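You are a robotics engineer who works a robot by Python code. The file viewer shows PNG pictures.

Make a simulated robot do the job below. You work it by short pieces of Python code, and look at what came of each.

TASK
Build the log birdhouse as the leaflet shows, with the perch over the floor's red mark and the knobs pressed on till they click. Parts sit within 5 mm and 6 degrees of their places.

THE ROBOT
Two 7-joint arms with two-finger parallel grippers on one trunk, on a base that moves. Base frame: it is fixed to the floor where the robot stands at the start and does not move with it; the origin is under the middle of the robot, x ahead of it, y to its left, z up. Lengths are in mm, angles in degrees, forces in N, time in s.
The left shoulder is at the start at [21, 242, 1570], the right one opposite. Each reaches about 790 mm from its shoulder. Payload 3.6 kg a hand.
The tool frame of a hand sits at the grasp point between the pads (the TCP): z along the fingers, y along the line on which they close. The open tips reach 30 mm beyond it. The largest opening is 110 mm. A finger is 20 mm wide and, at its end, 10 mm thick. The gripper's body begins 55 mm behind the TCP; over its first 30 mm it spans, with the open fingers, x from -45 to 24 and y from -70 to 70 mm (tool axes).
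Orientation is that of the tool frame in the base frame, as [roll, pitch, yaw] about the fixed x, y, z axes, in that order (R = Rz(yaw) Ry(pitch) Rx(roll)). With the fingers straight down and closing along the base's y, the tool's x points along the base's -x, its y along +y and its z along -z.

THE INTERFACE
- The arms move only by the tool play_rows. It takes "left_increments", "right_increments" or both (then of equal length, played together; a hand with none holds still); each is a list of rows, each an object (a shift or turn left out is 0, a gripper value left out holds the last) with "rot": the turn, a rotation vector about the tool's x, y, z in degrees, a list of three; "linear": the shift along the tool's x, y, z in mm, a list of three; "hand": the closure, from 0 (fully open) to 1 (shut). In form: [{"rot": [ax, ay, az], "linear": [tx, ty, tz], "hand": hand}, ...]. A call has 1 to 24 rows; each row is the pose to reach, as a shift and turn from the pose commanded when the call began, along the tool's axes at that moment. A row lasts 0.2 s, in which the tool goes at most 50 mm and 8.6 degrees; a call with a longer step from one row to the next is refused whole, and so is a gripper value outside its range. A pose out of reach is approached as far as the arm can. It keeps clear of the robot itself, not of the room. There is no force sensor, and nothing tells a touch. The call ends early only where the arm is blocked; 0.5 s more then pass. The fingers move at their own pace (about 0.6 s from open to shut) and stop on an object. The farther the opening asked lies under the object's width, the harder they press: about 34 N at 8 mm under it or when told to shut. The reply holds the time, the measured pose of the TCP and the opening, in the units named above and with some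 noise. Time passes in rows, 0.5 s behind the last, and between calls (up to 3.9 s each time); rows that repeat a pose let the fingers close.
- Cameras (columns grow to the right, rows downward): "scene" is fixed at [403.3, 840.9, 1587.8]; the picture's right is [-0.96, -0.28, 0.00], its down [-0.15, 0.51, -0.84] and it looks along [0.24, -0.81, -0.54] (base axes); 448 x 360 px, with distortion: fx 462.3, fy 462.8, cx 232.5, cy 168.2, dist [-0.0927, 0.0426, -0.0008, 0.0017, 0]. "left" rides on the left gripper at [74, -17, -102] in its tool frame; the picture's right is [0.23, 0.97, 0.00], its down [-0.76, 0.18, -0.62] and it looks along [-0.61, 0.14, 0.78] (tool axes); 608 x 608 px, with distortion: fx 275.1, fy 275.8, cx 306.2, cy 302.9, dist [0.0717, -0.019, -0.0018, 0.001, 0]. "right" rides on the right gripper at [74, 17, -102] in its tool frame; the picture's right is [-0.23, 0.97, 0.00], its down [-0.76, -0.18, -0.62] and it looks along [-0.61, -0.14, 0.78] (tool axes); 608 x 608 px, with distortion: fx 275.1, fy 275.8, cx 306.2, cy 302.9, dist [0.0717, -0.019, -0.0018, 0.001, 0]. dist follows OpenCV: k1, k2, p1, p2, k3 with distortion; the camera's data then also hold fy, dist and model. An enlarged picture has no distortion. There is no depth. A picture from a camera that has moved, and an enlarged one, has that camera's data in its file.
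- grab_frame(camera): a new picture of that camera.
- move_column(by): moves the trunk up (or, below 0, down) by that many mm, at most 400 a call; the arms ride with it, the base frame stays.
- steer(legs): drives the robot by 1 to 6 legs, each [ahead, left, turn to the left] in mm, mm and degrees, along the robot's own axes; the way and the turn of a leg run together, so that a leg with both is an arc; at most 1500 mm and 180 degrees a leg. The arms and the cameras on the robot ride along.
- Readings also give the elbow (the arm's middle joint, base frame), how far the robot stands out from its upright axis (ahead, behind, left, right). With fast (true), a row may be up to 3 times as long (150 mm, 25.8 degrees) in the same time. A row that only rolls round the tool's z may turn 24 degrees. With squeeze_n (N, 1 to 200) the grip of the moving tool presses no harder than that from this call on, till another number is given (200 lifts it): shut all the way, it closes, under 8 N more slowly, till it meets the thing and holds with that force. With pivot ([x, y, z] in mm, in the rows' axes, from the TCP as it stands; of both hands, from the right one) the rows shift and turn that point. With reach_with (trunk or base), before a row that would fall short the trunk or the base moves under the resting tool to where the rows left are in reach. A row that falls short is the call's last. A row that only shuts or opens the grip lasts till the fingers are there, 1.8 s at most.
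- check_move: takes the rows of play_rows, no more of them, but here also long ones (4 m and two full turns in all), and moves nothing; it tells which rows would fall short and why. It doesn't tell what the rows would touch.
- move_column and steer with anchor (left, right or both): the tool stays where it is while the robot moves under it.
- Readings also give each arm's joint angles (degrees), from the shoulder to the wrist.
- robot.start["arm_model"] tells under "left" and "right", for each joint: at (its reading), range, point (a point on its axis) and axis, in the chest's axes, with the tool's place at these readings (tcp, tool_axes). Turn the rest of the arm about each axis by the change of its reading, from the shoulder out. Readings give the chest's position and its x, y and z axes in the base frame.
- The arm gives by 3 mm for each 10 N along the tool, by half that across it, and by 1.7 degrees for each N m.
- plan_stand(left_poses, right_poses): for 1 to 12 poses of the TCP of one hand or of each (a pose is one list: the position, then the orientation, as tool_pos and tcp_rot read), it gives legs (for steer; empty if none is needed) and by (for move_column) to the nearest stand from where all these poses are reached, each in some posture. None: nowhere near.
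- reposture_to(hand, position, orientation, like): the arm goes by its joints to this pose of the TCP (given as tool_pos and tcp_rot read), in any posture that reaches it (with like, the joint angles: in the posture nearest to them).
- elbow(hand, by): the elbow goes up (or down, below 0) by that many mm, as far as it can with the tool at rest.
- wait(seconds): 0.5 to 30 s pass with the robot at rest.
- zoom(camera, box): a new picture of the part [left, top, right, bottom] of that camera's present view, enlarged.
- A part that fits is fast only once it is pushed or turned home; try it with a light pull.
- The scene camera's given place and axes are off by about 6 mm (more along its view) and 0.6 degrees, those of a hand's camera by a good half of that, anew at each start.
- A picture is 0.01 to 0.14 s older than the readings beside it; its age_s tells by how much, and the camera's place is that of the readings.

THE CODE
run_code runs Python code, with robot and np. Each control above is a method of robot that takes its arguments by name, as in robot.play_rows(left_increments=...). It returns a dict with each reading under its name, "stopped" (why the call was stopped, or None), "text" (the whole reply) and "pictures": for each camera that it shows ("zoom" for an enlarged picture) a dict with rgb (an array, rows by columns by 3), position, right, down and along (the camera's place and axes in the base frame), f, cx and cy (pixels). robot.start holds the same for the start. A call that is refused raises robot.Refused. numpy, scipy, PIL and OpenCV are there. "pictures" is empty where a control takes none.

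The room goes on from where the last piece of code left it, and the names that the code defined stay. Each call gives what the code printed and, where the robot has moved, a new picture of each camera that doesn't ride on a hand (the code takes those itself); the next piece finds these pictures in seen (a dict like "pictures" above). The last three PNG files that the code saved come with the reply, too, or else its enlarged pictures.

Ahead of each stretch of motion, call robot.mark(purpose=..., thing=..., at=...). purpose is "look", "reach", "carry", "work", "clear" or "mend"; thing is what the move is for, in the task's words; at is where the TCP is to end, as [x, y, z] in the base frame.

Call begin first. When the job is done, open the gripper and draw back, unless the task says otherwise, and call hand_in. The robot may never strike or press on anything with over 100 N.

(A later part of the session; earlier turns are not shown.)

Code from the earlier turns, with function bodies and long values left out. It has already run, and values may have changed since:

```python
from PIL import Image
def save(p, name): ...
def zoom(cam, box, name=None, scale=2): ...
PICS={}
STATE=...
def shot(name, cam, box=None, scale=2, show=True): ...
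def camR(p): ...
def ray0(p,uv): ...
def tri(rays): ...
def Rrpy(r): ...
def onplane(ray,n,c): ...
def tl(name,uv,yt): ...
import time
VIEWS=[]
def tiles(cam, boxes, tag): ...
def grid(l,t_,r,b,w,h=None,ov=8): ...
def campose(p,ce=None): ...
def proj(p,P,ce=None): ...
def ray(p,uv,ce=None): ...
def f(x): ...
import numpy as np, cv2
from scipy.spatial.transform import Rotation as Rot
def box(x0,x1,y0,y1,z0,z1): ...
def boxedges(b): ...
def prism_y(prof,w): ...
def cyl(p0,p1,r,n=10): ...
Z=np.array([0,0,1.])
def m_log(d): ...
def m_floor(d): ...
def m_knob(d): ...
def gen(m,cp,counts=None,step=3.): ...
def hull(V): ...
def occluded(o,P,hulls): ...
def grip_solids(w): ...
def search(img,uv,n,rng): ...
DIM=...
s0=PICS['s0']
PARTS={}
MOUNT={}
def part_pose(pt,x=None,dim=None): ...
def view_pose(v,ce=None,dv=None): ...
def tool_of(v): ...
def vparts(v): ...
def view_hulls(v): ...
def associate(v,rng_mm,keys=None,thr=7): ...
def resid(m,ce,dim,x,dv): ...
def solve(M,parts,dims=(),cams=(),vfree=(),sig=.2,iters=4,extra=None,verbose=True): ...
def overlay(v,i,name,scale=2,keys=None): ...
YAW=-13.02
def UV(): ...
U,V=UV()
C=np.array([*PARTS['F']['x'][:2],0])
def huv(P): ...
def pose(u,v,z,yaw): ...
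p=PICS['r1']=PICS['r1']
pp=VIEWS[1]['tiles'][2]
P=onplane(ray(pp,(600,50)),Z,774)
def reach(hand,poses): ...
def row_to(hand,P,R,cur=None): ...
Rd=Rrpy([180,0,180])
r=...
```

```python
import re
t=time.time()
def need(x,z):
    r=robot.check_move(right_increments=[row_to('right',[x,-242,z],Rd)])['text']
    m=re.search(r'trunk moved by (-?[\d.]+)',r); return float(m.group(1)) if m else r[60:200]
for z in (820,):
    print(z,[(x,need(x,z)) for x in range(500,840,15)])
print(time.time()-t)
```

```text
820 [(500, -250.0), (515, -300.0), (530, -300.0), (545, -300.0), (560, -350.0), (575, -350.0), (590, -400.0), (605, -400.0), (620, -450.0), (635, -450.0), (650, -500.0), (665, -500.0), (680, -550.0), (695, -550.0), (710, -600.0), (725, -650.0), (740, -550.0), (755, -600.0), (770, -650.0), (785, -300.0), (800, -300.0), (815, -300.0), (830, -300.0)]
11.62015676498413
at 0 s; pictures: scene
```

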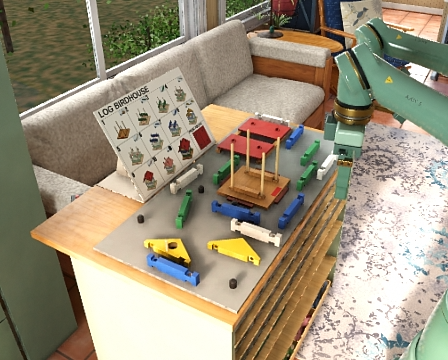

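```python
AM=robot.start['arm_model']
def rodr(a,t):
    K=np.array([[0,-a[2],a[1]],[a[2],0,-a[0]],[-a[1],a[0],0]]); return np.eye(3)+np.sin(t)*K+(1-np.cos(t))*K@K
KIN={h:dict(q0=np.array(AM[h]['at']),p=np.array(AM[h]['point']),a=np.array([np.array(a)/np.linalg.norm(a) for a in AM[h]['axis']]),tcp=np.array(AM[h]['tcp']),R=np.array(AM[h]['tool_axes']).T,rg=np.array(AM[h]['range'])) for h in AM}
def fk(h,q):
    k=KIN[h]; R=np.eye(3); t=np.zeros(3); ps=[];ax=[]
    for i in range(7):
        ps.append(R@k['p'][i]+t); ax.append(R@k['a'][i])
        Ri=rodr(k['a'][i],np.radians(q[i]-k['q0'][i])); t=R@(k['p'][i]-Ri@k['p'][i])+t; R=R@Ri
    return R@k['tcp']+t,R@k['R'],np.array(ps),np.array(ax)
def ik(h,P,R,q,it=60):
    k=KIN[h]; q=np.array(q,float); lo,hi=k['rg'].T; mid=(lo+hi)/2; half=(hi-lo)/2
    for i in range(it):
        p,Rc,ps,ax=fk(h,q); e=np.concatenate([(P-p)/300,Rot.from_matrix(R@Rc.T).as_rotvec()])
        J=np.concatenate([np.cross(ax,p-ps).T/300,ax.T]); Ji=J.T@np.linalg.inv(J@J.T+1e-3*np.eye(6))
        s=(q-mid)/half; g=-s**5*.25*(i<it-12)
        dq=np.degrees(Ji@e+(np.eye(7)-Ji@J)@g); dq*=min(1,15/(np.abs(dq).max()+1e-9)); q=np.clip(q+dq,lo,hi)
    p,Rc,ps,ax=fk(h,q)
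    return q,np.linalg.norm(P-p),np.degrees(np.linalg.norm(Rot.from_matrix(R@Rc.T).as_rotvec())),ps
def Rdown(yaw): return Rrpy([180,0,180+yaw])   # yaw 0: camera toward the robot
def test(bu,bv,by,dx,T):
    pit=np.radians(dx/8); Rc=rodr(np.array([0,1.,0]),pit); c=np.array([bu+dx,bv,1570+by])
    for lab,h,u,v,z,yaw in T:
        q,e,er,ps=ik(h,Rc.T@(np.array([u,v,z])-c),Rc.T@Rdown(yaw),KIN[h]['q0'])
        mg=np.minimum(q-KIN[h]['rg'][:,0],KIN[h]['rg'][:,1]-q)
        print(f'{lab:6s}{h:6s} err {e:5.1f} {er:4.1f} q {q.round(0)} minmg {mg.min():.0f}@{mg.argmin()+1} elbow {(Rc@ps[3]+c).round(0)}')
T=[('G1','right',-124,-124,826,90),('G2','right',-81,-257,826,90),('W1','right',-157,-212,826,90),('W2','right',135,-415,826,0),('B3','right',8,-339,826,90),
('back hi','right',50,0,1005,90),('back lo','right',50,0,835,90),('fr hi','right',-50,0,1005,90),('fr lo','right',-50,0,835,90),('R hi','right',0,-50,1005,0),('R lo','right',0,-50,850,0),
('G3','left',115,-31,826,-90),('G4','left',117,205,826,-68),('W3','left',-105,199,826,0),('W4','left',196,74,826,-95),('B1','left',-151,67,826,-90),('B2','left',-17,150,826,5),('B4','left',8,419,826,0),('K4','left',201,299,815,0),
('back hi','left',50,0,1005,-90),('fr hi','left',-50,0,1005,-90),('fr lo','left',-50,0,835,-90),('L hi','left',0,50,1005,0),('L lo','left',0,50,850,0),('R hi','left',0,-50,1005,0)]
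for cfg in [(-445,-30,-400,17),(-445,-30,-500,58)]:
    print(cfg); test(*cfg,T)
```

```text
(-445, -30, -400, 17)
G1    right  err   0.0  0.0 q [ 28.  20. -51. 119. 148. 159.  84.] minmg 5@6 elbow [-258. -356.  908.]
G2    right  err   0.0  0.0 q [ 19.  28. -25. 117. 148. 158.  59.] minmg 6@6 elbow [-303. -409.  909.]
W1    right  err   0.0  0.0 q [ 15.  32. -37. 131. 149. 158.  77.] minmg 6@6 elbow [-324. -423.  909.]
W2    right  err   0.0  0.0 q [ 66.  -3.  59.  41.  95. 106. 114.] minmg 20@2 elbow [-121. -283. 1046.]
B3    right  err   0.0  0.0 q [ 27.  21.  -8.  95. 138. 156.  34.] minmg 8@6 elbow [-260. -377.  914.]
back hiright  err   0.0  0.0 q [ 71.  -8. -48.  67. 153. 164.  71.] minmg 0@6 elbow [-117. -205. 1077.]
back loright  err   0.0  0.0 q [ 45. -20. -25.  58. 134. 133.  73.] minmg 3@2 elbow [-192. -151.  977.]
fr hi right  err 392.7 107.1 q [ 49. -23.  19. 106. -43. 164. -14.] minmg 0@2 elbow [-176. -158.  992.]
fr lo right  err   0.0  0.0 q [ 36.  -7. -47.  88. 137. 154.  79.] minmg 10@6 elbow [-219. -214.  927.]
R hi  right  err 388.9 80.7 q [ 56. -23.  23. 114. -20. 164.  71.] minmg 0@2 elbow [-158. -160. 1019.]
R lo  right  err   0.4  0.0 q [ 30. -23. -16.  85.  93. 163. 126.] minmg 0@2 elbow [-252. -142.  931.]
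G3    left   err   0.0  0.0 q [  70.  -12.  -65.   27.   85. -100.  -23.] minmg 11@2 elbow [-127.  119. 1067.]
G4    left   err   0.0  0.0 q [  60.   24.  -57.   61.   92. -111.   -4.] minmg 47@2 elbow [-149.  317. 1028.]
W3    left   err   0.0  0.0 q [  49.   54.  -71.  122.   95. -108.   99.] minmg 22@4 elbow [-251.  448. 1037.]
W4    left   err  32.6  4.1 q [ 76. -11. -39.   4.  59. -90. -54.] minmg 2@4 elbow [-111.  136. 1109.]
B1    left   err   0.0  0.0 q [  64.   33.  -93.  124.   95. -108.   37.] minmg 20@4 elbow [-163.  355. 1037.]
B2    left   err   0.0  0.0 q [  59.   39.  -74.  102.   99. -108.   99.] minmg 42@4 elbow [-186.  385. 1032.]
B4    left   err   0.0  0.0 q [  40.   57.  -40.   82.   99. -108.   48.] minmg 56@6 elbow [-277.  463. 1035.]
K4    left   err  33.3  3.7 q [ 76.   9. -23.   3.  49. -88.  19.] minmg 1@4 elbow [-103.  250. 1110.]
back hileft   err   0.0  0.0 q [  93.   12.  -87.   77.  128. -114.   13.] minmg 35@2 elbow [ -97.  248. 1177.]
fr hi left   err   0.0  0.0 q [  98.   19.  -92.  104.  130. -107.   29.] minmg 34@5 elbow [-105.  284. 1201.]
fr lo left   err   0.0  0.0 q [  69.   18.  -88.   97.  101. -106.   23.] minmg 41@2 elbow [-127.  278. 1049.]
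L hi  left   err 294.5 50.3 q [  52.  -23.   21.  117.  -13. -164.   42.] minmg 0@2 elbow [-168.  100. 1003.]
L lo  left   err  35.5  4.2 q [  27.  -23.   -2.   93.   47. -163.   74.] minmg 0@2 elbow [-263.   89.  921.]
R hi  left   err 351.3 59.6 q [  46.  -23.   10.  110.  -15. -164.   56.] minmg 0@2 elbow [-187.   95.  981.]
(-445, -30, -500, 58)
G1    right  err 183.1 48.9 q [ 10. -23. -15. 135.  13. 164. -32.] minmg 0@2 elbow [-326. -143.  785.]
G2    right  err  24.3  7.3 q [ 42.  45. -37. 134. 164. 164.  76.] minmg 0@5 elbow [-215. -479.  889.]
W1    right  err  42.8  8.2 q [ 45.  43. -50. 144. 164. 164.  96.] minmg 0@4 elbow [-202. -468.  888.]
W2    right  err   0.0  0.0 q [ 57.  26. -10.  70. 136. 161. 108.] minmg 3@6 elbow [-133. -402.  906.]
B3    right  err   4.4  1.3 q [ 42.  44. -25. 112. 164. 164.  53.] minmg 0@5 elbow [-213. -480.  893.]
back hiright  err 300.2 80.6 q [130. -23. 116. 123.  15. 164. -12.] minmg 0@2 elbow [-111. -174. 1219.]
back loright  err 370.9 59.1 q [ 46. -23.  13. 102.  11. 164.  -9.] minmg 0@2 elbow [-164. -156.  859.]
fr hi right  err   6.8 45.8 q [ 118.    7.  -87.   98. -110.  117. -172.] minmg 0@7 elbow [ -75. -281. 1178.]
fr lo right  err 290.1 62.5 q [ 22. -23. -11. 111.   8. 164. -13.] minmg 0@2 elbow [-266. -145.  800.]
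R hi  right  err 362.5 76.7 q [107. -23.  79. 142.  20. 159.  66.] minmg 0@2 elbow [ -74. -176. 1123.]
R lo  right  err 322.5 63.9 q [ 40. -23.   6. 113.   1. 164.  70.] minmg 0@2 elbow [-186. -153.  842.]
G3    left   err   0.0  0.0 q [  86.    3.  -81.   63.  113. -113.    6.] minmg 26@2 elbow [ -60.  200. 1011.]
G4    left   err   0.0  0.0 q [  84.   38.  -79.   83.  116. -112.   12.] minmg 48@5 elbow [-111.  383. 1014.]
W3    left   err   0.0  0.0 q [  82.   62.  -86.  138.  113. -109.  111.] minmg 6@4 elbow [-199.  473. 1025.]
W4    left   err   0.0  0.0 q [  83.    4.  -63.   41.  101. -117.  -23.] minmg 27@2 elbow [ -61.  207. 1004.]
B1    left   err   0.0  0.0 q [  93.   31.  -99.  139.  112. -103.   51.] minmg 5@4 elbow [ -86.  348. 1043.]
B2    left   err   0.0  0.0 q [  88.   46.  -89.  118.  116. -107.  111.] minmg 26@4 elbow [-132.  415. 1030.]
B4    left   err   0.0  0.0 q [  58.   73.  -52.  100.  116. -112.   59.] minmg 44@4 elbow [-269.  504. 1011.]
K4    left   err   0.0  0.0 q [  75.   23.  -41.   44.   90. -124.   51.] minmg 40@6 elbow [-87. 317. 977.]
back hileft   err   0.0  0.0 q [ 114.   14.  -90.   84.  146. -118.   20.] minmg 18@5 elbow [ -71.  260. 1158.]
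fr hi left   err   0.0  0.0 q [ 120.   19.  -91.  107.  148. -110.   34.] minmg 16@5 elbow [ -86.  287. 1183.]
fr lo left   err   0.0  0.0 q [  93.   19.  -94.  112.  118. -105.   36.] minmg 32@4 elbow [ -65.  288. 1045.]
L hi  left   err 315.4 70.5 q [  74.  -23.   23.  127.  -36. -164.   37.] minmg 0@2 elbow [-88. 100. 980.]
L lo  left   err 246.5 41.9 q [  40.  -23.   10.  119.   -2. -164.   43.] minmg 0@2 elbow [-187.   95.  840.]
R hi  left   err 370.4 82.2 q [  65.  -23.    9.  117.  -39. -164.   53.] minmg 0@2 elbow [-107.   94.  939.]
at 0 s; pictures: none, as the robot has not moved
```

```python
def pk1(a,u,v):
    u=u-a*(a@u); v=v-a*(a@v); return np.arctan2(a@np.cross(u,v),u@v)
def pk2(a1,a2,u,v):
    c=a1@a2; al=(c*(a2@u)-a1@v)/(c*c-1); be=(c*(a1@v)-a2@u)/(c*c-1); x=np.cross(a1,a2)
    g2=(u@u-al*al-be*be-2*al*be*c)/(x@x)
    if g2<0: return []
    out=[]
    for s in (1,-1):
        z=al*a1+be*a2+s*np.sqrt(g2)*x; out.append((pk1(a1,z,v),pk1(a2,u,z)))
    return out
def three(a,R):
    out=[]
    for t1,t2 in pk2(a[0],a[1],a[2],R@a[2]):
        Rr=(rodr(a[0],t1)@rodr(a[1],t2)).T@R; u=np.cross(a[2],[.3,.5,.8]); out.append(np.array([t1,t2,pk1(a[2],u,Rr@u)]))
    return out
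def wrap(q): return (q+180)%360-180
def aik(h,P,R,step=6):
    k=KIN[h]; S=k['p'][1]; W0=k['p'][5]; E0=k['p'][3]; a=k['a']; Rt=R@k['R'].T; W=P+Rt@(W0-k['tcp']); D=np.linalg.norm(W-S)
    th=np.radians(np.linspace(k['rg'][3,0]+12,k['rg'][3,1],140)-k['q0'][3])
    if 'dd' not in k: k['dd']=np.array([np.linalg.norm(rodr(a[3],t)@(W0-E0)+E0-S) for t in th])
    dd=k['dd']
    if D>dd.max() or D<dd.min(): return [],D
    t4=np.interp(-D,-dd,th); R4=rodr(a[3],t4); w=R4@(W0-E0)+E0-S; n=(W-S)/D; w/=np.linalg.norm(w)
    ax=np.cross(w,n); R0=rodr(ax/np.linalg.norm(ax),np.arccos(np.clip(w@n,-1,1))); out=[]
    for ph in np.arange(-180,180,step):
        Rs=rodr(n,np.radians(ph))@R0
        for s in three(a[:3],Rs):
            q3=wrap(np.degrees(s)+k['q0'][:3])
            if (q3<k['rg'][:3,0]).any() or (q3>k['rg'][:3,1]).any(): continue
            for t in three(a[4:],(Rs@R4).T@Rt):
                q=np.concatenate([q3,[np.degrees(t4)+k['q0'][3]],wrap(np.degrees(t)+k['q0'][4:])])
                mg=np.minimum(q-k['rg'][:,0],k['rg'][:,1]-q).min()
                if mg>0: out.append((mg,q,Rs@(E0-S)+S))
    return out,D
def test(bu,bv,by,dx,T):
    pit=np.radians(dx/8); Rc=rodr(np.array([0,1.,0]),pit); c=np.array([bu+dx,bv,1570+by])
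    for lab,h,u,v,z,yaw in T:
        sol,D=aik(h,Rc.T@(np.array([u,v,z])-c),Rc.T@Rdown(yaw)); s=f'{lab:8s}{h[0]} D{D:4.0f} '
        for sg in (1,-1):
            ss=[x for x in sol if x[1][5]*sg>0 and x[1][1]<100]
            if ss:
                b=max(ss,key=lambda x:x[0]); s+=f'| mg{b[0]:3.0f} {b[1].round(0).astype(int)} ez{(Rc@b[2]+c)[2]:5.0f} '
            else: s+='| none'+' '*44
        print(s)
for cfg in [(-445,-30,-350,5),(-445,-30,-450,36)]:
    print(cfg); test(*cfg,T)
```

```text
(-445, -30, -350, 5)
G1      r D 389 | mg 20 [  69   29 -105  111 -144   89  152] ez 1106 | mg 33 [  74   27 -111  111   88  -83   25] ez 1127 
G2      r D 396 | mg 31 [  75   48 -110  109 -133   76  137] ez 1150 | mg 35 [  75   48 -110  109   90  -76    0] ez 1150 
W1      r D 339 | mg 17 [  70   46 -110  123 -147   83  152] ez 1128 | mg 21 [  83   41 -125  123   80  -72   22] ez 1169 
W2      r D 609 | none                                            | none                                            
B3      r D 479 | mg 42 [  73   48 -102   86 -122   76  110] ez 1146 | mg 58 [ 61  49 -84  86  97 -86 -26] ez 1111 
back hi r D 544 | mg 23 [  87    0  -89   62 -129  109  117] ez 1200 | mg 23 [  87    0  -89   62  121 -109    7] ez 1200 
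back lo r D 577 | mg 16 [  69   -7  -91   45 -133   90  117] ez 1105 | mg 16 [ 69  -7 -91  45 100 -90 -10] ez 1105 
fr hi   r D 460 | mg 30 [  88    7  -92   92 -126  107  140] ez 1207 | mg 30 [  88    7  -92   92  122 -107   28] ez 1207 
fr lo   r D 499 | mg 27 [  71    4 -101   79 -133   89  144] ez 1110 | mg 28 [ 64   5 -91  79  94 -98  17] ez 1078 
R hi    r D 476 | mg 35 [  98   12 -105   87 -109   93 -135] ez 1253 | mg 37 [  86   14  -88   87  121 -110  109] ez 1196 
R lo    r D 508 | mg 33 [  75   10 -102   76 -127   86 -135] ez 1132 | mg 34 [ 68  11 -91  76  99 -96  97] ez 1101 
G3      l D 622 | none                                            | none                                            
G4      l D 575 | mg 44 [  73   21  -98   46 -116   81  115] ez 1124 | mg 44 [ 68  21 -85  46 102 -87 -17] ez 1106 
W3      l D 376 | mg 29 [  77   49 -115  114 -135   74 -128] ez 1157 | mg 30 [  15   34  -33  114   86 -132   89] ez  967 
W4      l D 664 | none                                            | none                                            
B1      l D 368 | mg 17 [ 15  17 -46 116 145 147  84] ez  931 | mg 28 [  28   26  -61  116   86 -132   26] ez  967 
B2      l D 456 | mg 38 [  77   35 -109   93 -125   76 -133] ez 1148 | mg 51 [  43   32  -59   93   88 -113   91] ez 1023 
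B4      l D 518 | mg 32 [ 31  11  26  73 127 132 103] ez  971 | mg 69 [ 44  55 -55  73  95 -93  40] ez 1086 
K4      l D 663 | none                                            | none                                            
back hi l D 517 | mg 34 [  88   11  -90   73 -126  107  118] ez 1205 | mg 34 [  88   11  -90   73  122 -107    7] ez 1205 
fr hi   l D 427 | mg 35 [  87   18  -90  101 -129  109  137] ez 1198 | mg 41 [  87   18  -90  101  121 -109   28] ez 1198 
fr lo   l D 469 | mg 27 [  74   14 -104   89 -132   85  145] ez 1123 | mg 39 [  61   16  -88   89   93 -101   16] ez 1070 
L hi    l D 451 | mg 36 [ 102   22 -109   94 -106   88 -136] ez 1268 | mg 44 [  79   23  -79   94  120 -120  110] ez 1165 
L lo    l D 485 | mg 37 [  81   18 -110   84 -119   78 -133] ez 1160 | mg 44 [ 69  21 -92  84  99 -94  94] ez 1108 
R hi    l D 496 | mg 30 [  86    7  -89   80 -130  110 -142] ez 1197 | mg 30 [  86    7  -89   80  121 -110  109] ez 1197 
(-445, -30, -450, 36)
G1      r D 321 | mg 17 [  81   32  -98  127 -140  103  155] ez 1050 | mg 17 [ 108   22 -126  127  100  -68   32] ez 1171 
G2      r D 326 | mg 18 [ 106   51 -125  126 -122   76  144] ez 1144 | mg 18 [ 106   51 -125  126  101  -76    7] ez 1144 
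W1      r D 261 | mg  4 [ 106   43 -128  140 -130   76  167] ez 1149 | mg  4 [ 116   36 -140  140   89  -62   29] ez 1195 
W2      r D 553 | mg 26 [ 58   3  28  58 107 137 102] ez  955 | mg 56 [  73   41  -67   58  106 -107   48] ez 1035 
B3      r D 416 | mg 39 [  86   58  -98  104 -125   91  110] ez 1088 | mg 40 [ 86  58 -98 104 109 -91 -16] ez 1088 
back hi r D 522 | mg 26 [ 104    3  -90   71 -119  115  121] ez 1173 | mg 26 [ 104    3  -90   71  137 -115   17] ez 1173 
back lo r D 525 | mg 25 [  83    2  -91   70 -132  102  126] ez 1056 | mg 25 [  83    2  -91   70  111 -102   10] ez 1056 
fr hi   r D 441 | mg 31 [ 100    8  -82   97 -125  121  139] ez 1152 | mg 26 [ 104    8  -87   97  138 -114   37] ez 1173 
fr lo   r D 445 | mg 25 [  83    8  -94   96 -135  103  147] ez 1053 | mg 31 [  78    8  -89   96  109 -110   33] ez 1032 
R hi    r D 455 | mg 37 [ 114   14 -101   93 -102  100 -135] ez 1219 | mg 27 [ 101   15  -85   93  137 -119  119] ez 1159 
R lo    r D 455 | mg 37 [  92   14 -101   93 -122   94 -129] ez 1098 | mg 38 [  83   15  -90   93  112 -106  112] ez 1057 
G3      l D 569 | mg 22 [  84   -1  -92   50 -128   99  112] ez 1060 | mg 22 [ 84  -1 -92  50 113 -99  -8] ez 1060 
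G4      l D 517 | mg 47 [  89   34 -100   73 -117   90  125] ez 1087 | mg 55 [  77   34  -79   73  109 -105    3] ez 1039 
W3      l D 303 | mg 13 [  63   58  -77  131 -147  110 -145] ez 1025 | mg 13 [  33   47  -41  131  115 -143  117] ez  930 
W4      l D 610 | none                                            | none                                            
B1      l D 297 | mg 12 [  73   33  -91  132 -150  113  152] ez 1014 | mg 12 [  48   29  -67  132  117 -148   58] ez  920 
B2      l D 391 | mg 34 [  91   42 -105  110 -125   89 -132] ez 1095 | mg 34 [  59   40  -65  110  108 -123  110] ez  982 
B4      l D 460 | mg 15 [111  -5 132  92  54  60  90] ez 1188 | mg 52 [  49   66  -48   92  108 -109   54] ez 1027 
K4      l D 608 | none                                            | none                                            
back hi l D 494 | mg 36 [ 104   13  -89   81 -120  116  120] ez 1169 | mg 28 [  96   13  -78   81  136 -128   25] ez 1134 
fr hi   l D 407 | mg 36 [  99   18  -81  106 -125  123  136] ez 1147 | mg 26 [ 109   19  -92  106  138 -108   31] ez 1193 
fr lo   l D 411 | mg 27 [  82   19  -93  105 -137  105  144] ez 1049 | mg 39 [  72   18  -82  105  109 -118   34] ez 1005 
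L hi    l D 429 | mg 35 [ 120   24 -108  101  -97   95 -137] ez 1238 | mg 26 [ 105   26  -90  101  138 -114  113] ez 1174 
L lo    l D 429 | mg 42 [  95   24 -105  100 -119   90 -130] ez 1113 | mg 44 [  75   25  -80  100  112 -116  112] ez 1026 
R hi    l D 475 | mg 31 [ 106    8  -91   87 -114  111 -137] ez 1183 | mg 27 [  98    8  -81   87  137 -124  123] ez 1145
at 0 s; pictures: none, as the robot has not moved
```

```python
shot('gb1','left',[0,250,220,470]); shot('gb2','left',[380,260,600,480])
for lab,uv in [('leaf tl',(57,55))]:
    pass
pl=shot('lf','scene',[85,60,225,205],show=False)
BL=onplane(ray(s0,(305,492)),Z,777); BR=onplane(ray(s0,(655,212)),Z,777)
e=(BR-BL)/np.linalg.norm(BR-BL)
TL=onplane(ray(s0,(57,55)),e,e@BL); print(huv(BL),huv(BR),huv(TL),TL[2])
```

```text
[254.08 220.94] [ 245.7  -181.54] [402.63 217.85] 1034.6519415507362
at 0 s; pictures: gb1.png, gb2.png
```

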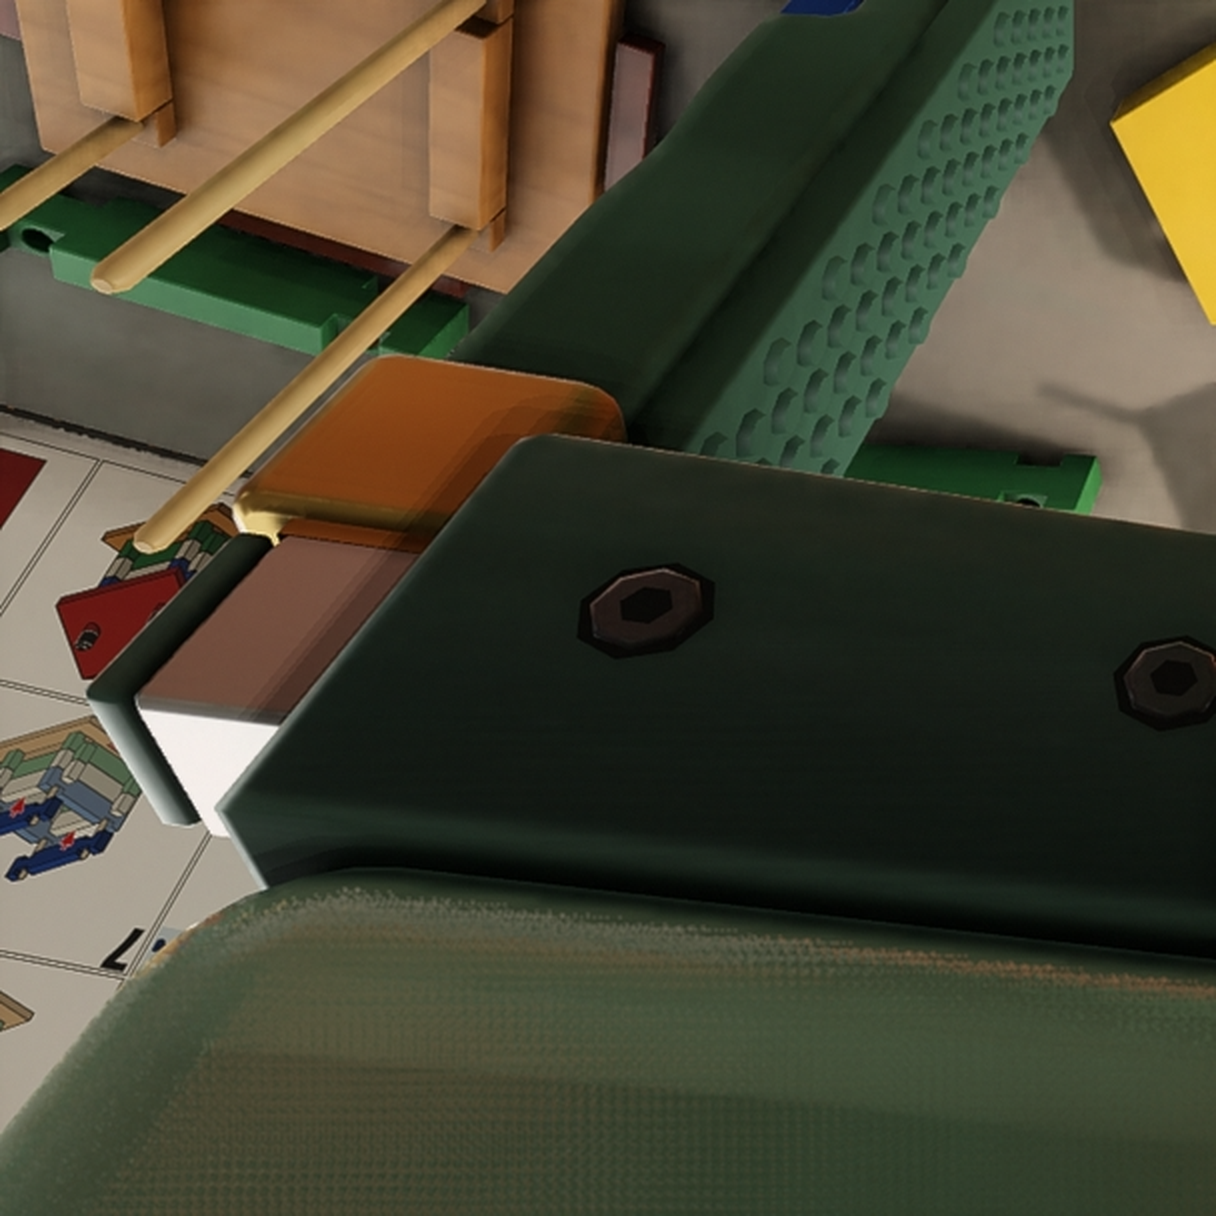

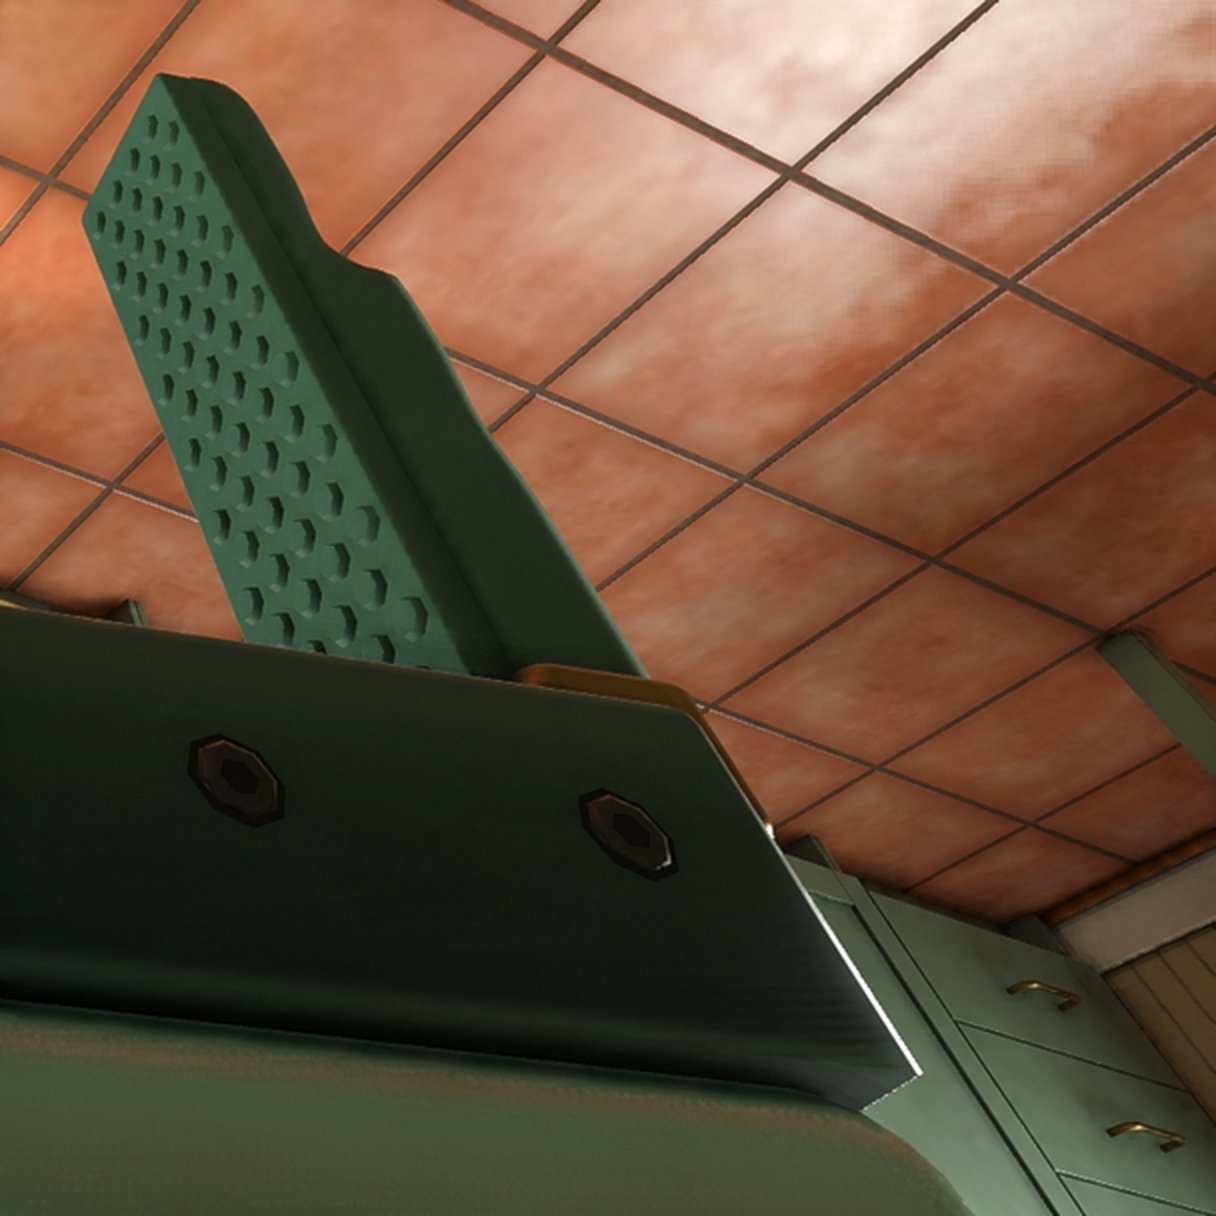

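```python
def toolray(p,uv):
    o,d=ray(p,uv); Rm,tm=MOUNT[p['cam']]; R=camR(p)@Rm.T; t=np.array(p['position'])-R@tm
    return R.T@(o-t),R.T@d
for n,uv,nn,c in [('gb1',(530,432),[1,0,0],23),('gb1',(218,808),[1,0,0],23),('gb2',(688,710),[1,0,0],23),('gb2',(921,1073),[1,0,0],23),('gb2',(160,72),[0,1,0],55),('gb2',(82,216),[0,1,0],55),('gb2',(475,675),[0,1,0],55),('gb2',(240,92),[1,0,0],10),('gb2',(392,275),[1,0,0],11),('gb1',(370,357),[1,0,0],13),('gb1',(0,1135),[1,0,0],23)]:
    print(n,uv,onplane(toolray(PICS[n],uv),nn,c))
```

```text
gb1 (530, 432) [ 23.   -52.59 -54.88]
gb1 (218, 808) [ 23.   -52.67 -72.31]
gb2 (688, 710) [ 23.    48.98 -55.03]
gb2 (921, 1073) [ 23.    49.08 -72.42]
gb2 (160, 72) [ 6.06 55.   33.09]
gb2 (82, 216) [-13.15  55.    33.63]
gb2 (475, 675) [  6.12  55.   -39.9 ]
gb2 (240, 92) [10.   58.94 24.74]
gb2 (392, 275) [11.   62.3  -3.15]
gb1 (370, 357) [ 13.   -68.16 -42.8 ]
gb1 (0, 1135) [ 23.   -51.54 -82.18]
at 0 s; pictures: none, as the robot has not moved
```

```python
LOG=[]; LAST={}
def upd(r):
    LAST.update({k:v for k,v in r.items() if k!='pictures'}); LOG.append({k:v for k,v in r.items() if k!='pictures'})
    for h in ('left','right'):
        if h+'_tool_pos' in r: STATE[h]=(np.array(r[h+'_tool_pos'],float),np.array(r[h+'_tcp_rot'],float))
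    return r
upd(robot.start)
def chest(): return np.array(LAST['chest position']),np.array(LAST['chest axes']).T
c,Rc=chest(); P=np.array([364,-227,1086.])
sol,D=aik('right',Rc.T@(P-c),Rc.T@Rdown(90))
ss=sorted([x for x in sol if x[1][5]<0 and x[1][1]<100],key=lambda x:-x[0])
for x in ss[:12]: print(round(x[0]),x[1].round(0),(Rc@x[2]+c).round(0))
```

```text
50 [ 50.  43. -91.  94.  78. -77. -10.] [ 210. -432. 1410.]
50 [ 44.  43. -83.  94.  77. -82. -11.] [ 197. -431. 1394.]
50 [ 39.  42. -74.  94.  76. -87. -12.] [ 183. -428. 1379.]
50 [ 33.  40. -67.  94.  75. -91. -13.] [ 170. -423. 1364.]
50 [ 28.  39. -59.  94.  73. -95. -15.] [ 157. -416. 1349.]
50 [ 24.  36. -52.  94.  71. -99. -16.] [ 145. -407. 1335.]
50 [  20.   33.  -46.   94.   70. -103.  -18.] [ 133. -395. 1322.]
50 [  17.   30.  -40.   94.   68. -107.  -20.] [ 122. -382. 1310.]
50 [  14.   27.  -34.   94.   65. -110.  -22.] [ 112. -368. 1299.]
48 [ 56.  43. -99.  94.  79. -73.  -9.] [ 224. -431. 1426.]
46 [  11.   23.  -29.   94.   63. -113.  -25.] [ 103. -352. 1289.]
43 [   9.   20.  -24.   94.   60. -116.  -27.] [  95. -334. 1281.]
at 0 s; pictures: none, as the robot has not moved
```

```python
robot.mark(purpose='reach',thing='green log',at=[364,-227,1086])
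r=upd(robot.reposture_to(hand='right',position=[364,-227,1086],orientation=[180,0,-90],like=[28,39,-59,94,73,-95,-15])); print(r['text'])
robot.mark(purpose='reach',thing='green log',at=[364,-227,986])
r=upd(robot.move_column(by=-100)); print(r['text'])
```

```text
time: 4.7
left_tool_pos: [402.0, 89.0, 1133.1]
left_tcp_rot: [179.9, 0.0, 180.0]
left_grip_width: 109.7
left_joint angles: [18.4, -3.0, -25.4, 85.8, 52.5, -130.2, 73.5]
left_elbow: [144.0, 213.7, 1281.6]
right_tool_pos: [364.0, -226.9, 1084.8]
right_tcp_rot: [-179.9, 0.2, -89.9]
right_grip_width: 110.1
right_joint angles: [28.8, 38.7, -60.0, 94.0, 73.2, -94.7, -14.6]
right_elbow: [160.4, -416.9, 1349.3]
trunk travel left (down, up): [-683.0, 80.0]
robot x, y, heading: [4.2, -0.9, -0.1]
stands out: [456.0, 274.0, 299.0, 495.0]
chest position: [1.3, 0.4, 1570.1]
chest axes: [[1.0, 0.0, -0.0019], [0.0, 1.0, 0.0001], [0.0019, -0.0001, 1.0]]
time: 6.4
left_tool_pos: [401.7, 88.5, 1032.6]
left_tcp_rot: [179.9, 0.0, 180.0]
left_grip_width: 109.7
left_joint angles: [18.4, -3.1, -25.2, 86.5, 52.5, -130.7, 73.7]
left_elbow: [144.4, 213.4, 1180.6]
right_tool_pos: [364.1, -227.4, 986.9]
right_tcp_rot: [-179.8, 0.2, -89.9]
right_grip_width: 110.1
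right_joint angles: [32.5, 40.4, -65.1, 94.8, 74.3, -92.1, -13.1]
right_elbow: [168.3, -425.3, 1259.6]
trunk travel left (down, up): [-583.0, 180.0]
robot x, y, heading: [4.2, -0.9, -0.1]
stands out: [456.0, 274.0, 299.0, 500.0]
chest position: [3.5, 0.1, 1469.6]
chest axes: [[1.0, 0.0, -0.0093], [0.0, 1.0, 0.0001], [0.0093, -0.0001, 1.0]]
at 6 s; pictures: scene
```

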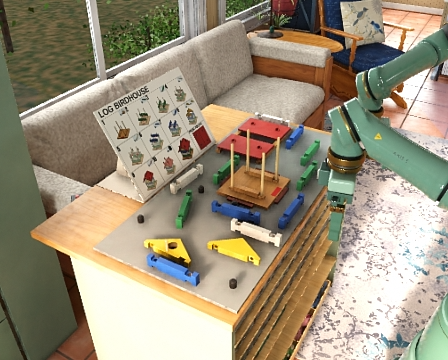

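```python
def rawproj(p,P):
    o,R=campose(p); q=(np.atleast_2d(P)-o)@R
    uv=cv2.projectPoints(q.reshape(-1,1,3),np.zeros(3),np.zeros(3),np.array([[p['f'],0,p['cx']],[0,p['fy'],p['cy']],[0,0,1]]),np.array(p['dist'],float))[0].reshape(-1,2)
    return uv,q
NV=[0]
def survey(cam,keys=None,size=150,maxt=8,parts=None,minpts=12,tag=None):
    NV[0]+=1; tag=tag or f'{cam[0].upper()}{NV[0]}'
    full=shot(tag,cam,None,scale=1,show=False)
    v=dict(cam=cam,tiles=[full],tag=tag,full=full,w=LAST.get(cam+'_grip_width',110),parts=list(parts or [k for k in PARTS if not PARTS[k].get('off')]),state={h:(STATE[h][0].copy(),STATE[h][1].copy()) for h in STATE})
    o,Rc=view_pose(v); H=view_hulls(v); pts=[]
    h,w=full['rgb'].shape[:2]
    for k in (keys or v['parts']):
        pt=PARTS[k]; R,t=part_pose(pt); P,T,cn=gen(globals()[pt['model']](DIM),R.T@(o-t)); W=P@R.T+t
        uv,q=rawproj(full,W); m=(q[:,2]>15)&(np.abs(q[:,:2]/q[:,2:]).max(1)<1.15)&~occluded(o,W,H)&(uv[:,0]>4)&(uv[:,0]<w-4)&(uv[:,1]>4)&(uv[:,1]<h-4)
        pts.append(uv[m])
    pts=np.concatenate(pts); sw,sh=size,round(size*h/w); T=[]
    cand=np.array([[x,y] for x in np.linspace(0,w-sw,40) for y in np.linspace(0,h-sh,40)]).round()
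    while len(T)<maxt and len(pts)>minpts:
        ins=(pts[None,:,0]>cand[:,:1]+4)&(pts[None,:,0]<cand[:,:1]+sw-4)&(pts[None,:,1]>cand[:,1:]+4)&(pts[None,:,1]<cand[:,1:]+sh-4)
        i=ins.sum(1).argmax()
        if ins[i].sum()<minpts: break
        x,y=cand[i]; T.append(shot(f'{tag}_{len(T)}',cam,[x,y,x+sw,y+sh],show=False)); pts=pts[~ins[i]]
    if T: v['tiles']=T
    return v
def mosaic(v,name,n=4,keys=None):
    ims=[cv2.resize(overlay(v,i,None,2,keys),None,fx=.6,fy=.6,interpolation=cv2.INTER_AREA) for i in range(min(n,len(v['tiles'])))]
    while len(ims)%2: ims.append(np.zeros_like(ims[0]))
    Image.fromarray(np.concatenate([np.concatenate(ims[i:i+2],1) for i in range(0,len(ims),2)],0)).save(name)
def mount_obs(v):
    p=v['tiles'][0]; Tp,Tr=v['state'][v['cam']]; R=Rrpy(Tr); return R.T@camR(p),R.T@(p['position']-Tp)
vr=survey('right'); vl=survey('left'); VIEWS+= [vr,vl]
for v in (vr,vl):
    Rm,tm=mount_obs(v); print(len(v['tiles']),tm,np.degrees(Rot.from_matrix(Rm@MOUNT[v['cam']][0].T).as_rotvec()))
save(vr['full'],'a.png'); save(vl['full'],'b.png'); mosaic(vr,'c.png')
```

```text
4 [  74.52   16.48 -101.62] [0.01 0.17 0.06]
2 [  72.1   -16.82 -101.03] [-0.04 -0.14 -0.16]
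at 6 s; pictures: a.png, b.png, c.png
```

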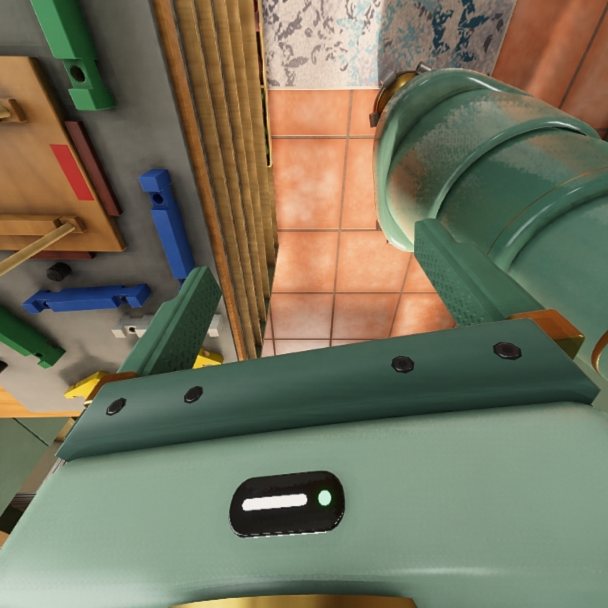

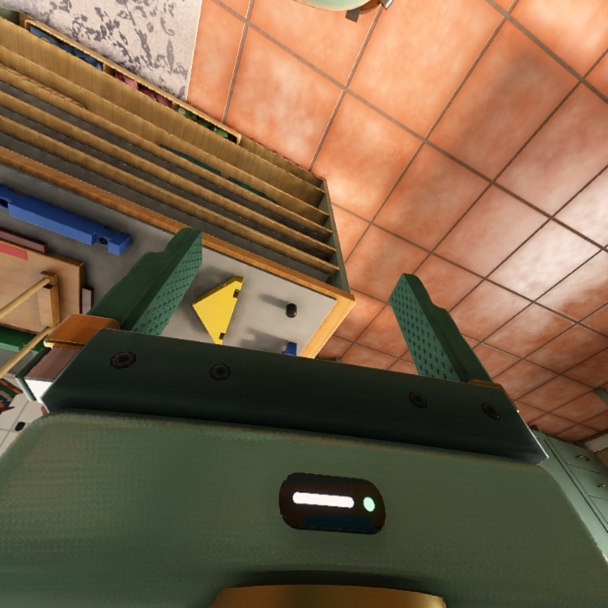

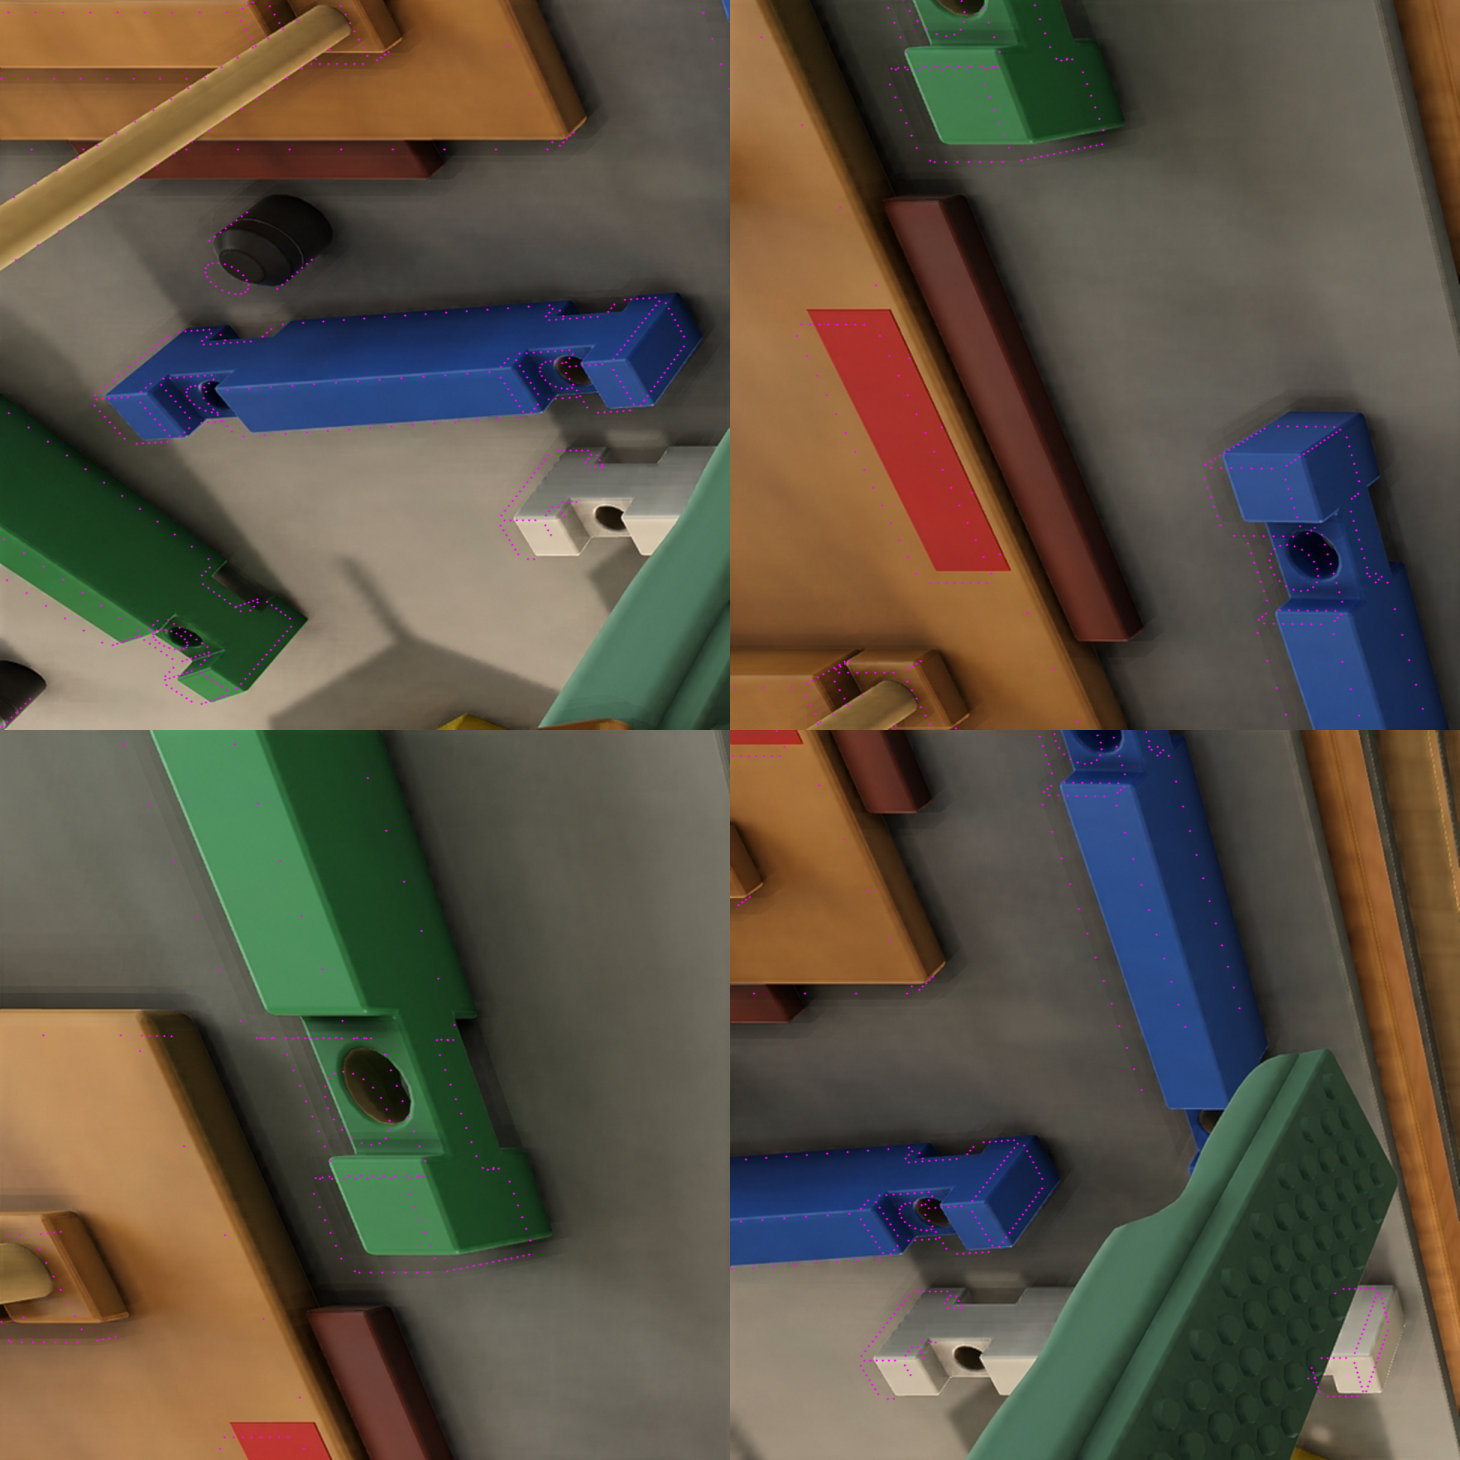

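```python
robot.mark(purpose='reach',thing='green log',at=[364,-227,986])
r=upd(robot.move_column(by=-350,anchor='both')); print(r['text'])
vr=survey('right',maxt=4); vl=survey('left',maxt=2); VIEWS+= [vr,vl]
for v in (vr,vl):
    Rm,tm=mount_obs(v); print(len(v['tiles']),tm,np.degrees(Rot.from_matrix(Rm@MOUNT[v['cam']][0].T).as_rotvec()))
save(vr['full'],'a.png'); save(vl['full'],'b.png')
```

```text
time: 7.7
left_tool_pos: [401.5, 88.9, 1032.4]
left_tcp_rot: [179.9, 0.0, 180.0]
left_grip_width: 109.7
left_joint angles: [18.0, -6.3, -21.5, 91.5, 55.8, -141.5, 77.8]
left_elbow: [142.0, 196.9, 1152.4]
left hand out of reach, approached as far as the arm can: row 1
right_tool_pos: [364.4, -227.7, 985.3]
right_tcp_rot: [-179.9, 0.2, -90.0]
right_grip_width: 110.1
right_joint angles: [34.5, 42.8, -64.8, 100.3, 78.1, -96.7, -9.0]
right_elbow: [172.7, -435.6, 1242.6]
trunk travel left (down, up): [-553.0, 210.0]
robot x, y, heading: [4.2, -0.9, -0.1]
stands out: [454.0, 274.0, 301.0, 510.0]
chest position: [4.6, 0.0, 1439.5]
chest axes: [[0.9999, 0.0, -0.0144], [0.0, 1.0, 0.0001], [0.0144, -0.0001, 0.9999]]
4 [  72.65   17.32 -101.38] [ 0.02 -0.   -0.03]
2 [  72.1   -16.82 -101.03] [-0.02 -0.13 -0.17]
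at 8 s; pictures: scene, a.png, b.png
```

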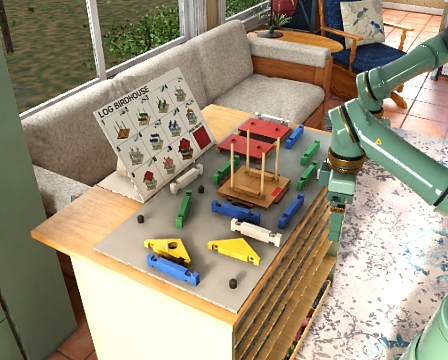

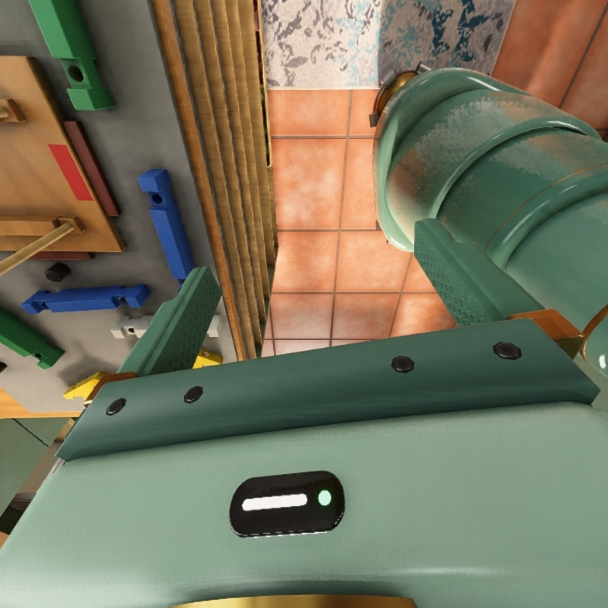

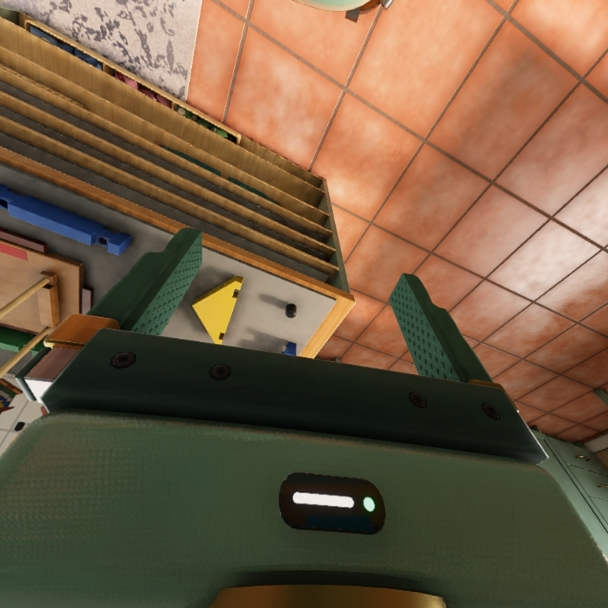

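```python
def swivel(h,q,Rc=np.eye(3)):
    p,R,ps,ax=fk(h,q); S,E,W=ps[1],ps[3],ps[5]; n=(W-S)/np.linalg.norm(W-S); d=Rc.T@np.array([0,0,-1.]); d=d-n*(d@n); d/=np.linalg.norm(d)
    o=np.cross(n,d)*(1 if h=='left' else -1); e=E-S
    return np.degrees(np.arctan2(e@o,e@d))
def swrange(h,P,R,c,Rc):
    sol,D=aik(h,Rc.T@(P-c),Rc.T@R,step=4); ss=[(swivel(h,x[1],Rc),x[0],x[1]) for x in sol if x[1][5]<0 and x[1][1]<110 and x[0]>6 and x[1][2]<20]
    return sorted(ss,key=lambda x:x[0]),D
c,Rc=chest()
for h in ('left','right'): print(h,swivel(h,LAST[h+'_joint angles'],Rc))
c2=np.array([36,0,1120.]); Rc2=rodr(np.array([0,1.,0]),np.radians(8))
for h,P,R in [('left',np.array([450,120,1032.]),Rdown(-90)),('right',STATE['right'][0],Rdown(90))]:
    for cc,RR in ((c,Rc),(c2,Rc2)):
        ss,D=swrange(h,P,R,cc,RR); print(h,round(D),round(ss[0][0]),round(ss[-1][0]))
        for s_ in ss[::4]: print('   ',round(s_[0]),round(s_[1]),s_[2].round(0))
```

```text
left 0.7112350748760493
right 70.28377620628697
left 493 -15 133
    -15 7 [  24.  -16.   -3.   81.   35. -133.  -36.]
    1 17 [  25.   -6.  -15.   81.   51. -135.  -23.]
    17 26 [  29.    3.  -28.   81.   64. -132.  -14.]
    33 34 [  34.   11.  -41.   81.   74. -125.   -8.]
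    49 41 [  42.   18.  -55.   81.   81. -116.   -5.]
    65 46 [  52.   23.  -71.   81.   87. -104.   -4.]
    81 48 [ 62.  25. -88.  81.  93. -92.  -4.]
    97 42 [  73.   23. -105.   81.   99.  -79.   -5.]
    113 26 [  83.   20. -121.   81.  105.  -66.   -8.]
    129 11 [  91.   13. -136.   81.  113.  -53.  -12.]
left 426 71 139
    71 12 [  94.   28.  -65.  101.  152. -149.   44.]
    87 20 [ 107.   31.  -82.  101.  144. -125.   26.]
    103 21 [ 121.   31. -100.  101.  143. -107.   12.]
    119 17 [ 134.   27. -117.  101.  147.  -91.    0.]
    135 10 [ 144.   20. -132.  101.  154.  -78.  -13.]
right 431 -23 129
    -23 6 [   7.  -17.   13.  100.   27. -127.  -61.]
    -7 18 [   5.   -5.    2.  100.   43. -132.  -45.]
    9 30 [   6.    7.   -9.  100.   55. -131.  -32.]
    25 38 [   9.   18.  -20.  100.   65. -126.  -23.]
    41 44 [  15.   29.  -33.  100.   71. -117.  -16.]
    57 44 [  24.   37.  -49.  100.   76. -107.  -12.]
    73 44 [ 37.  44. -69. 100.  79. -94.  -9.]
    89 44 [ 54.  46. -91. 100.  81. -81.  -6.]
    105 34 [  70.   43. -113.  100.   83.  -67.   -4.]
    121 15 [  83.   37. -132.  100.   85.  -53.   -2.]
right 315 68 124
    68 9 [  77.   51.  -53.  128.  155. -152.   46.]
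    84 16 [  98.   57.  -78.  128.  141. -123.   25.]
    100 16 [ 124.   56. -107.  128.  135. -102.   11.]
    116 15 [ 144.   49. -132.  128.  135.  -84.   -1.]
at 8 s; pictures: none, as the robot has not moved
```

```python
robot.mark(purpose='reach',thing='green log',at=[450,120,1032])
r=upd(robot.reposture_to(hand='left',position=[450,120,1032],orientation=[180,0,90],like=[67,24,-95,81,96,-86,-4])); print(r['text'])
r=upd(robot.elbow(hand='right',by=55)); print(r['right_joint angles'],r['right_elbow'],r['stopped'])
r=upd(robot.move_column(by=-320,anchor='both')); print(r['text'])
c,Rc=chest()
for h in ('left','right'): print(h,swivel(h,LAST[h+'_joint angles'],Rc))
```

```text
time: 10.1
left_tool_pos: [451.3, 120.0, 1031.4]
left_tcp_rot: [-179.9, 0.2, 90.0]
left_grip_width: 109.7
left_joint angles: [66.3, 24.6, -94.2, 81.4, 94.7, -86.5, -4.1]
left_elbow: [293.9, 347.4, 1317.3]
right_tool_pos: [364.5, -227.8, 985.3]
right_tcp_rot: [-179.9, 0.2, -90.0]
right_grip_width: 110.1
right_joint angles: [34.5, 42.7, -64.8, 100.1, 78.1, -96.6, -9.1]
right_elbow: [172.7, -435.6, 1242.6]
trunk travel left (down, up): [-553.0, 210.0]
robot x, y, heading: [4.2, -0.9, -0.1]
stands out: [520.0, 274.0, 413.0, 510.0]
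chest position: [4.5, 0.0, 1439.9]
chest axes: [[0.9999, 0.0, -0.0143], [0.0, 1.0, 0.0001], [0.0143, -0.0001, 0.9999]]
[53.5, 45.8, -90.6, 100.5, 81.1, -81.5, -5.8] [214.5, -444.2, 1293.8] None
time: 16.5
left_tool_pos: [449.3, 120.9, 1033.4]
left_tcp_rot: [179.9, -0.1, 90.1]
left_grip_width: 109.7
left_joint angles: [118.1, 34.2, -88.9, 110.9, 144.5, -116.2, 26.3]
left_elbow: [359.1, 392.6, 1191.8]
right_tool_pos: [364.3, -226.7, 986.3]
right_tcp_rot: [-179.8, 0.2, -90.0]
right_grip_width: 110.1
right_joint angles: [107.7, 60.7, -82.0, 137.1, 141.5, -119.1, 27.6]
right_elbow: [276.9, -499.3, 1137.0]
trunk travel left (down, up): [-233.0, 530.0]
robot x, y, heading: [4.2, -0.9, -0.1]
stands out: [520.0, 274.0, 452.0, 564.0]
chest position: [76.2, -0.6, 1120.1]
chest axes: [[0.9771, 0.0, -0.2126], [0.0, 1.0, 0.0001], [0.2126, -0.0001, 0.9771]]
left 94.44872373811877
right 86.729178713353
at 17 s; pictures: scene
```

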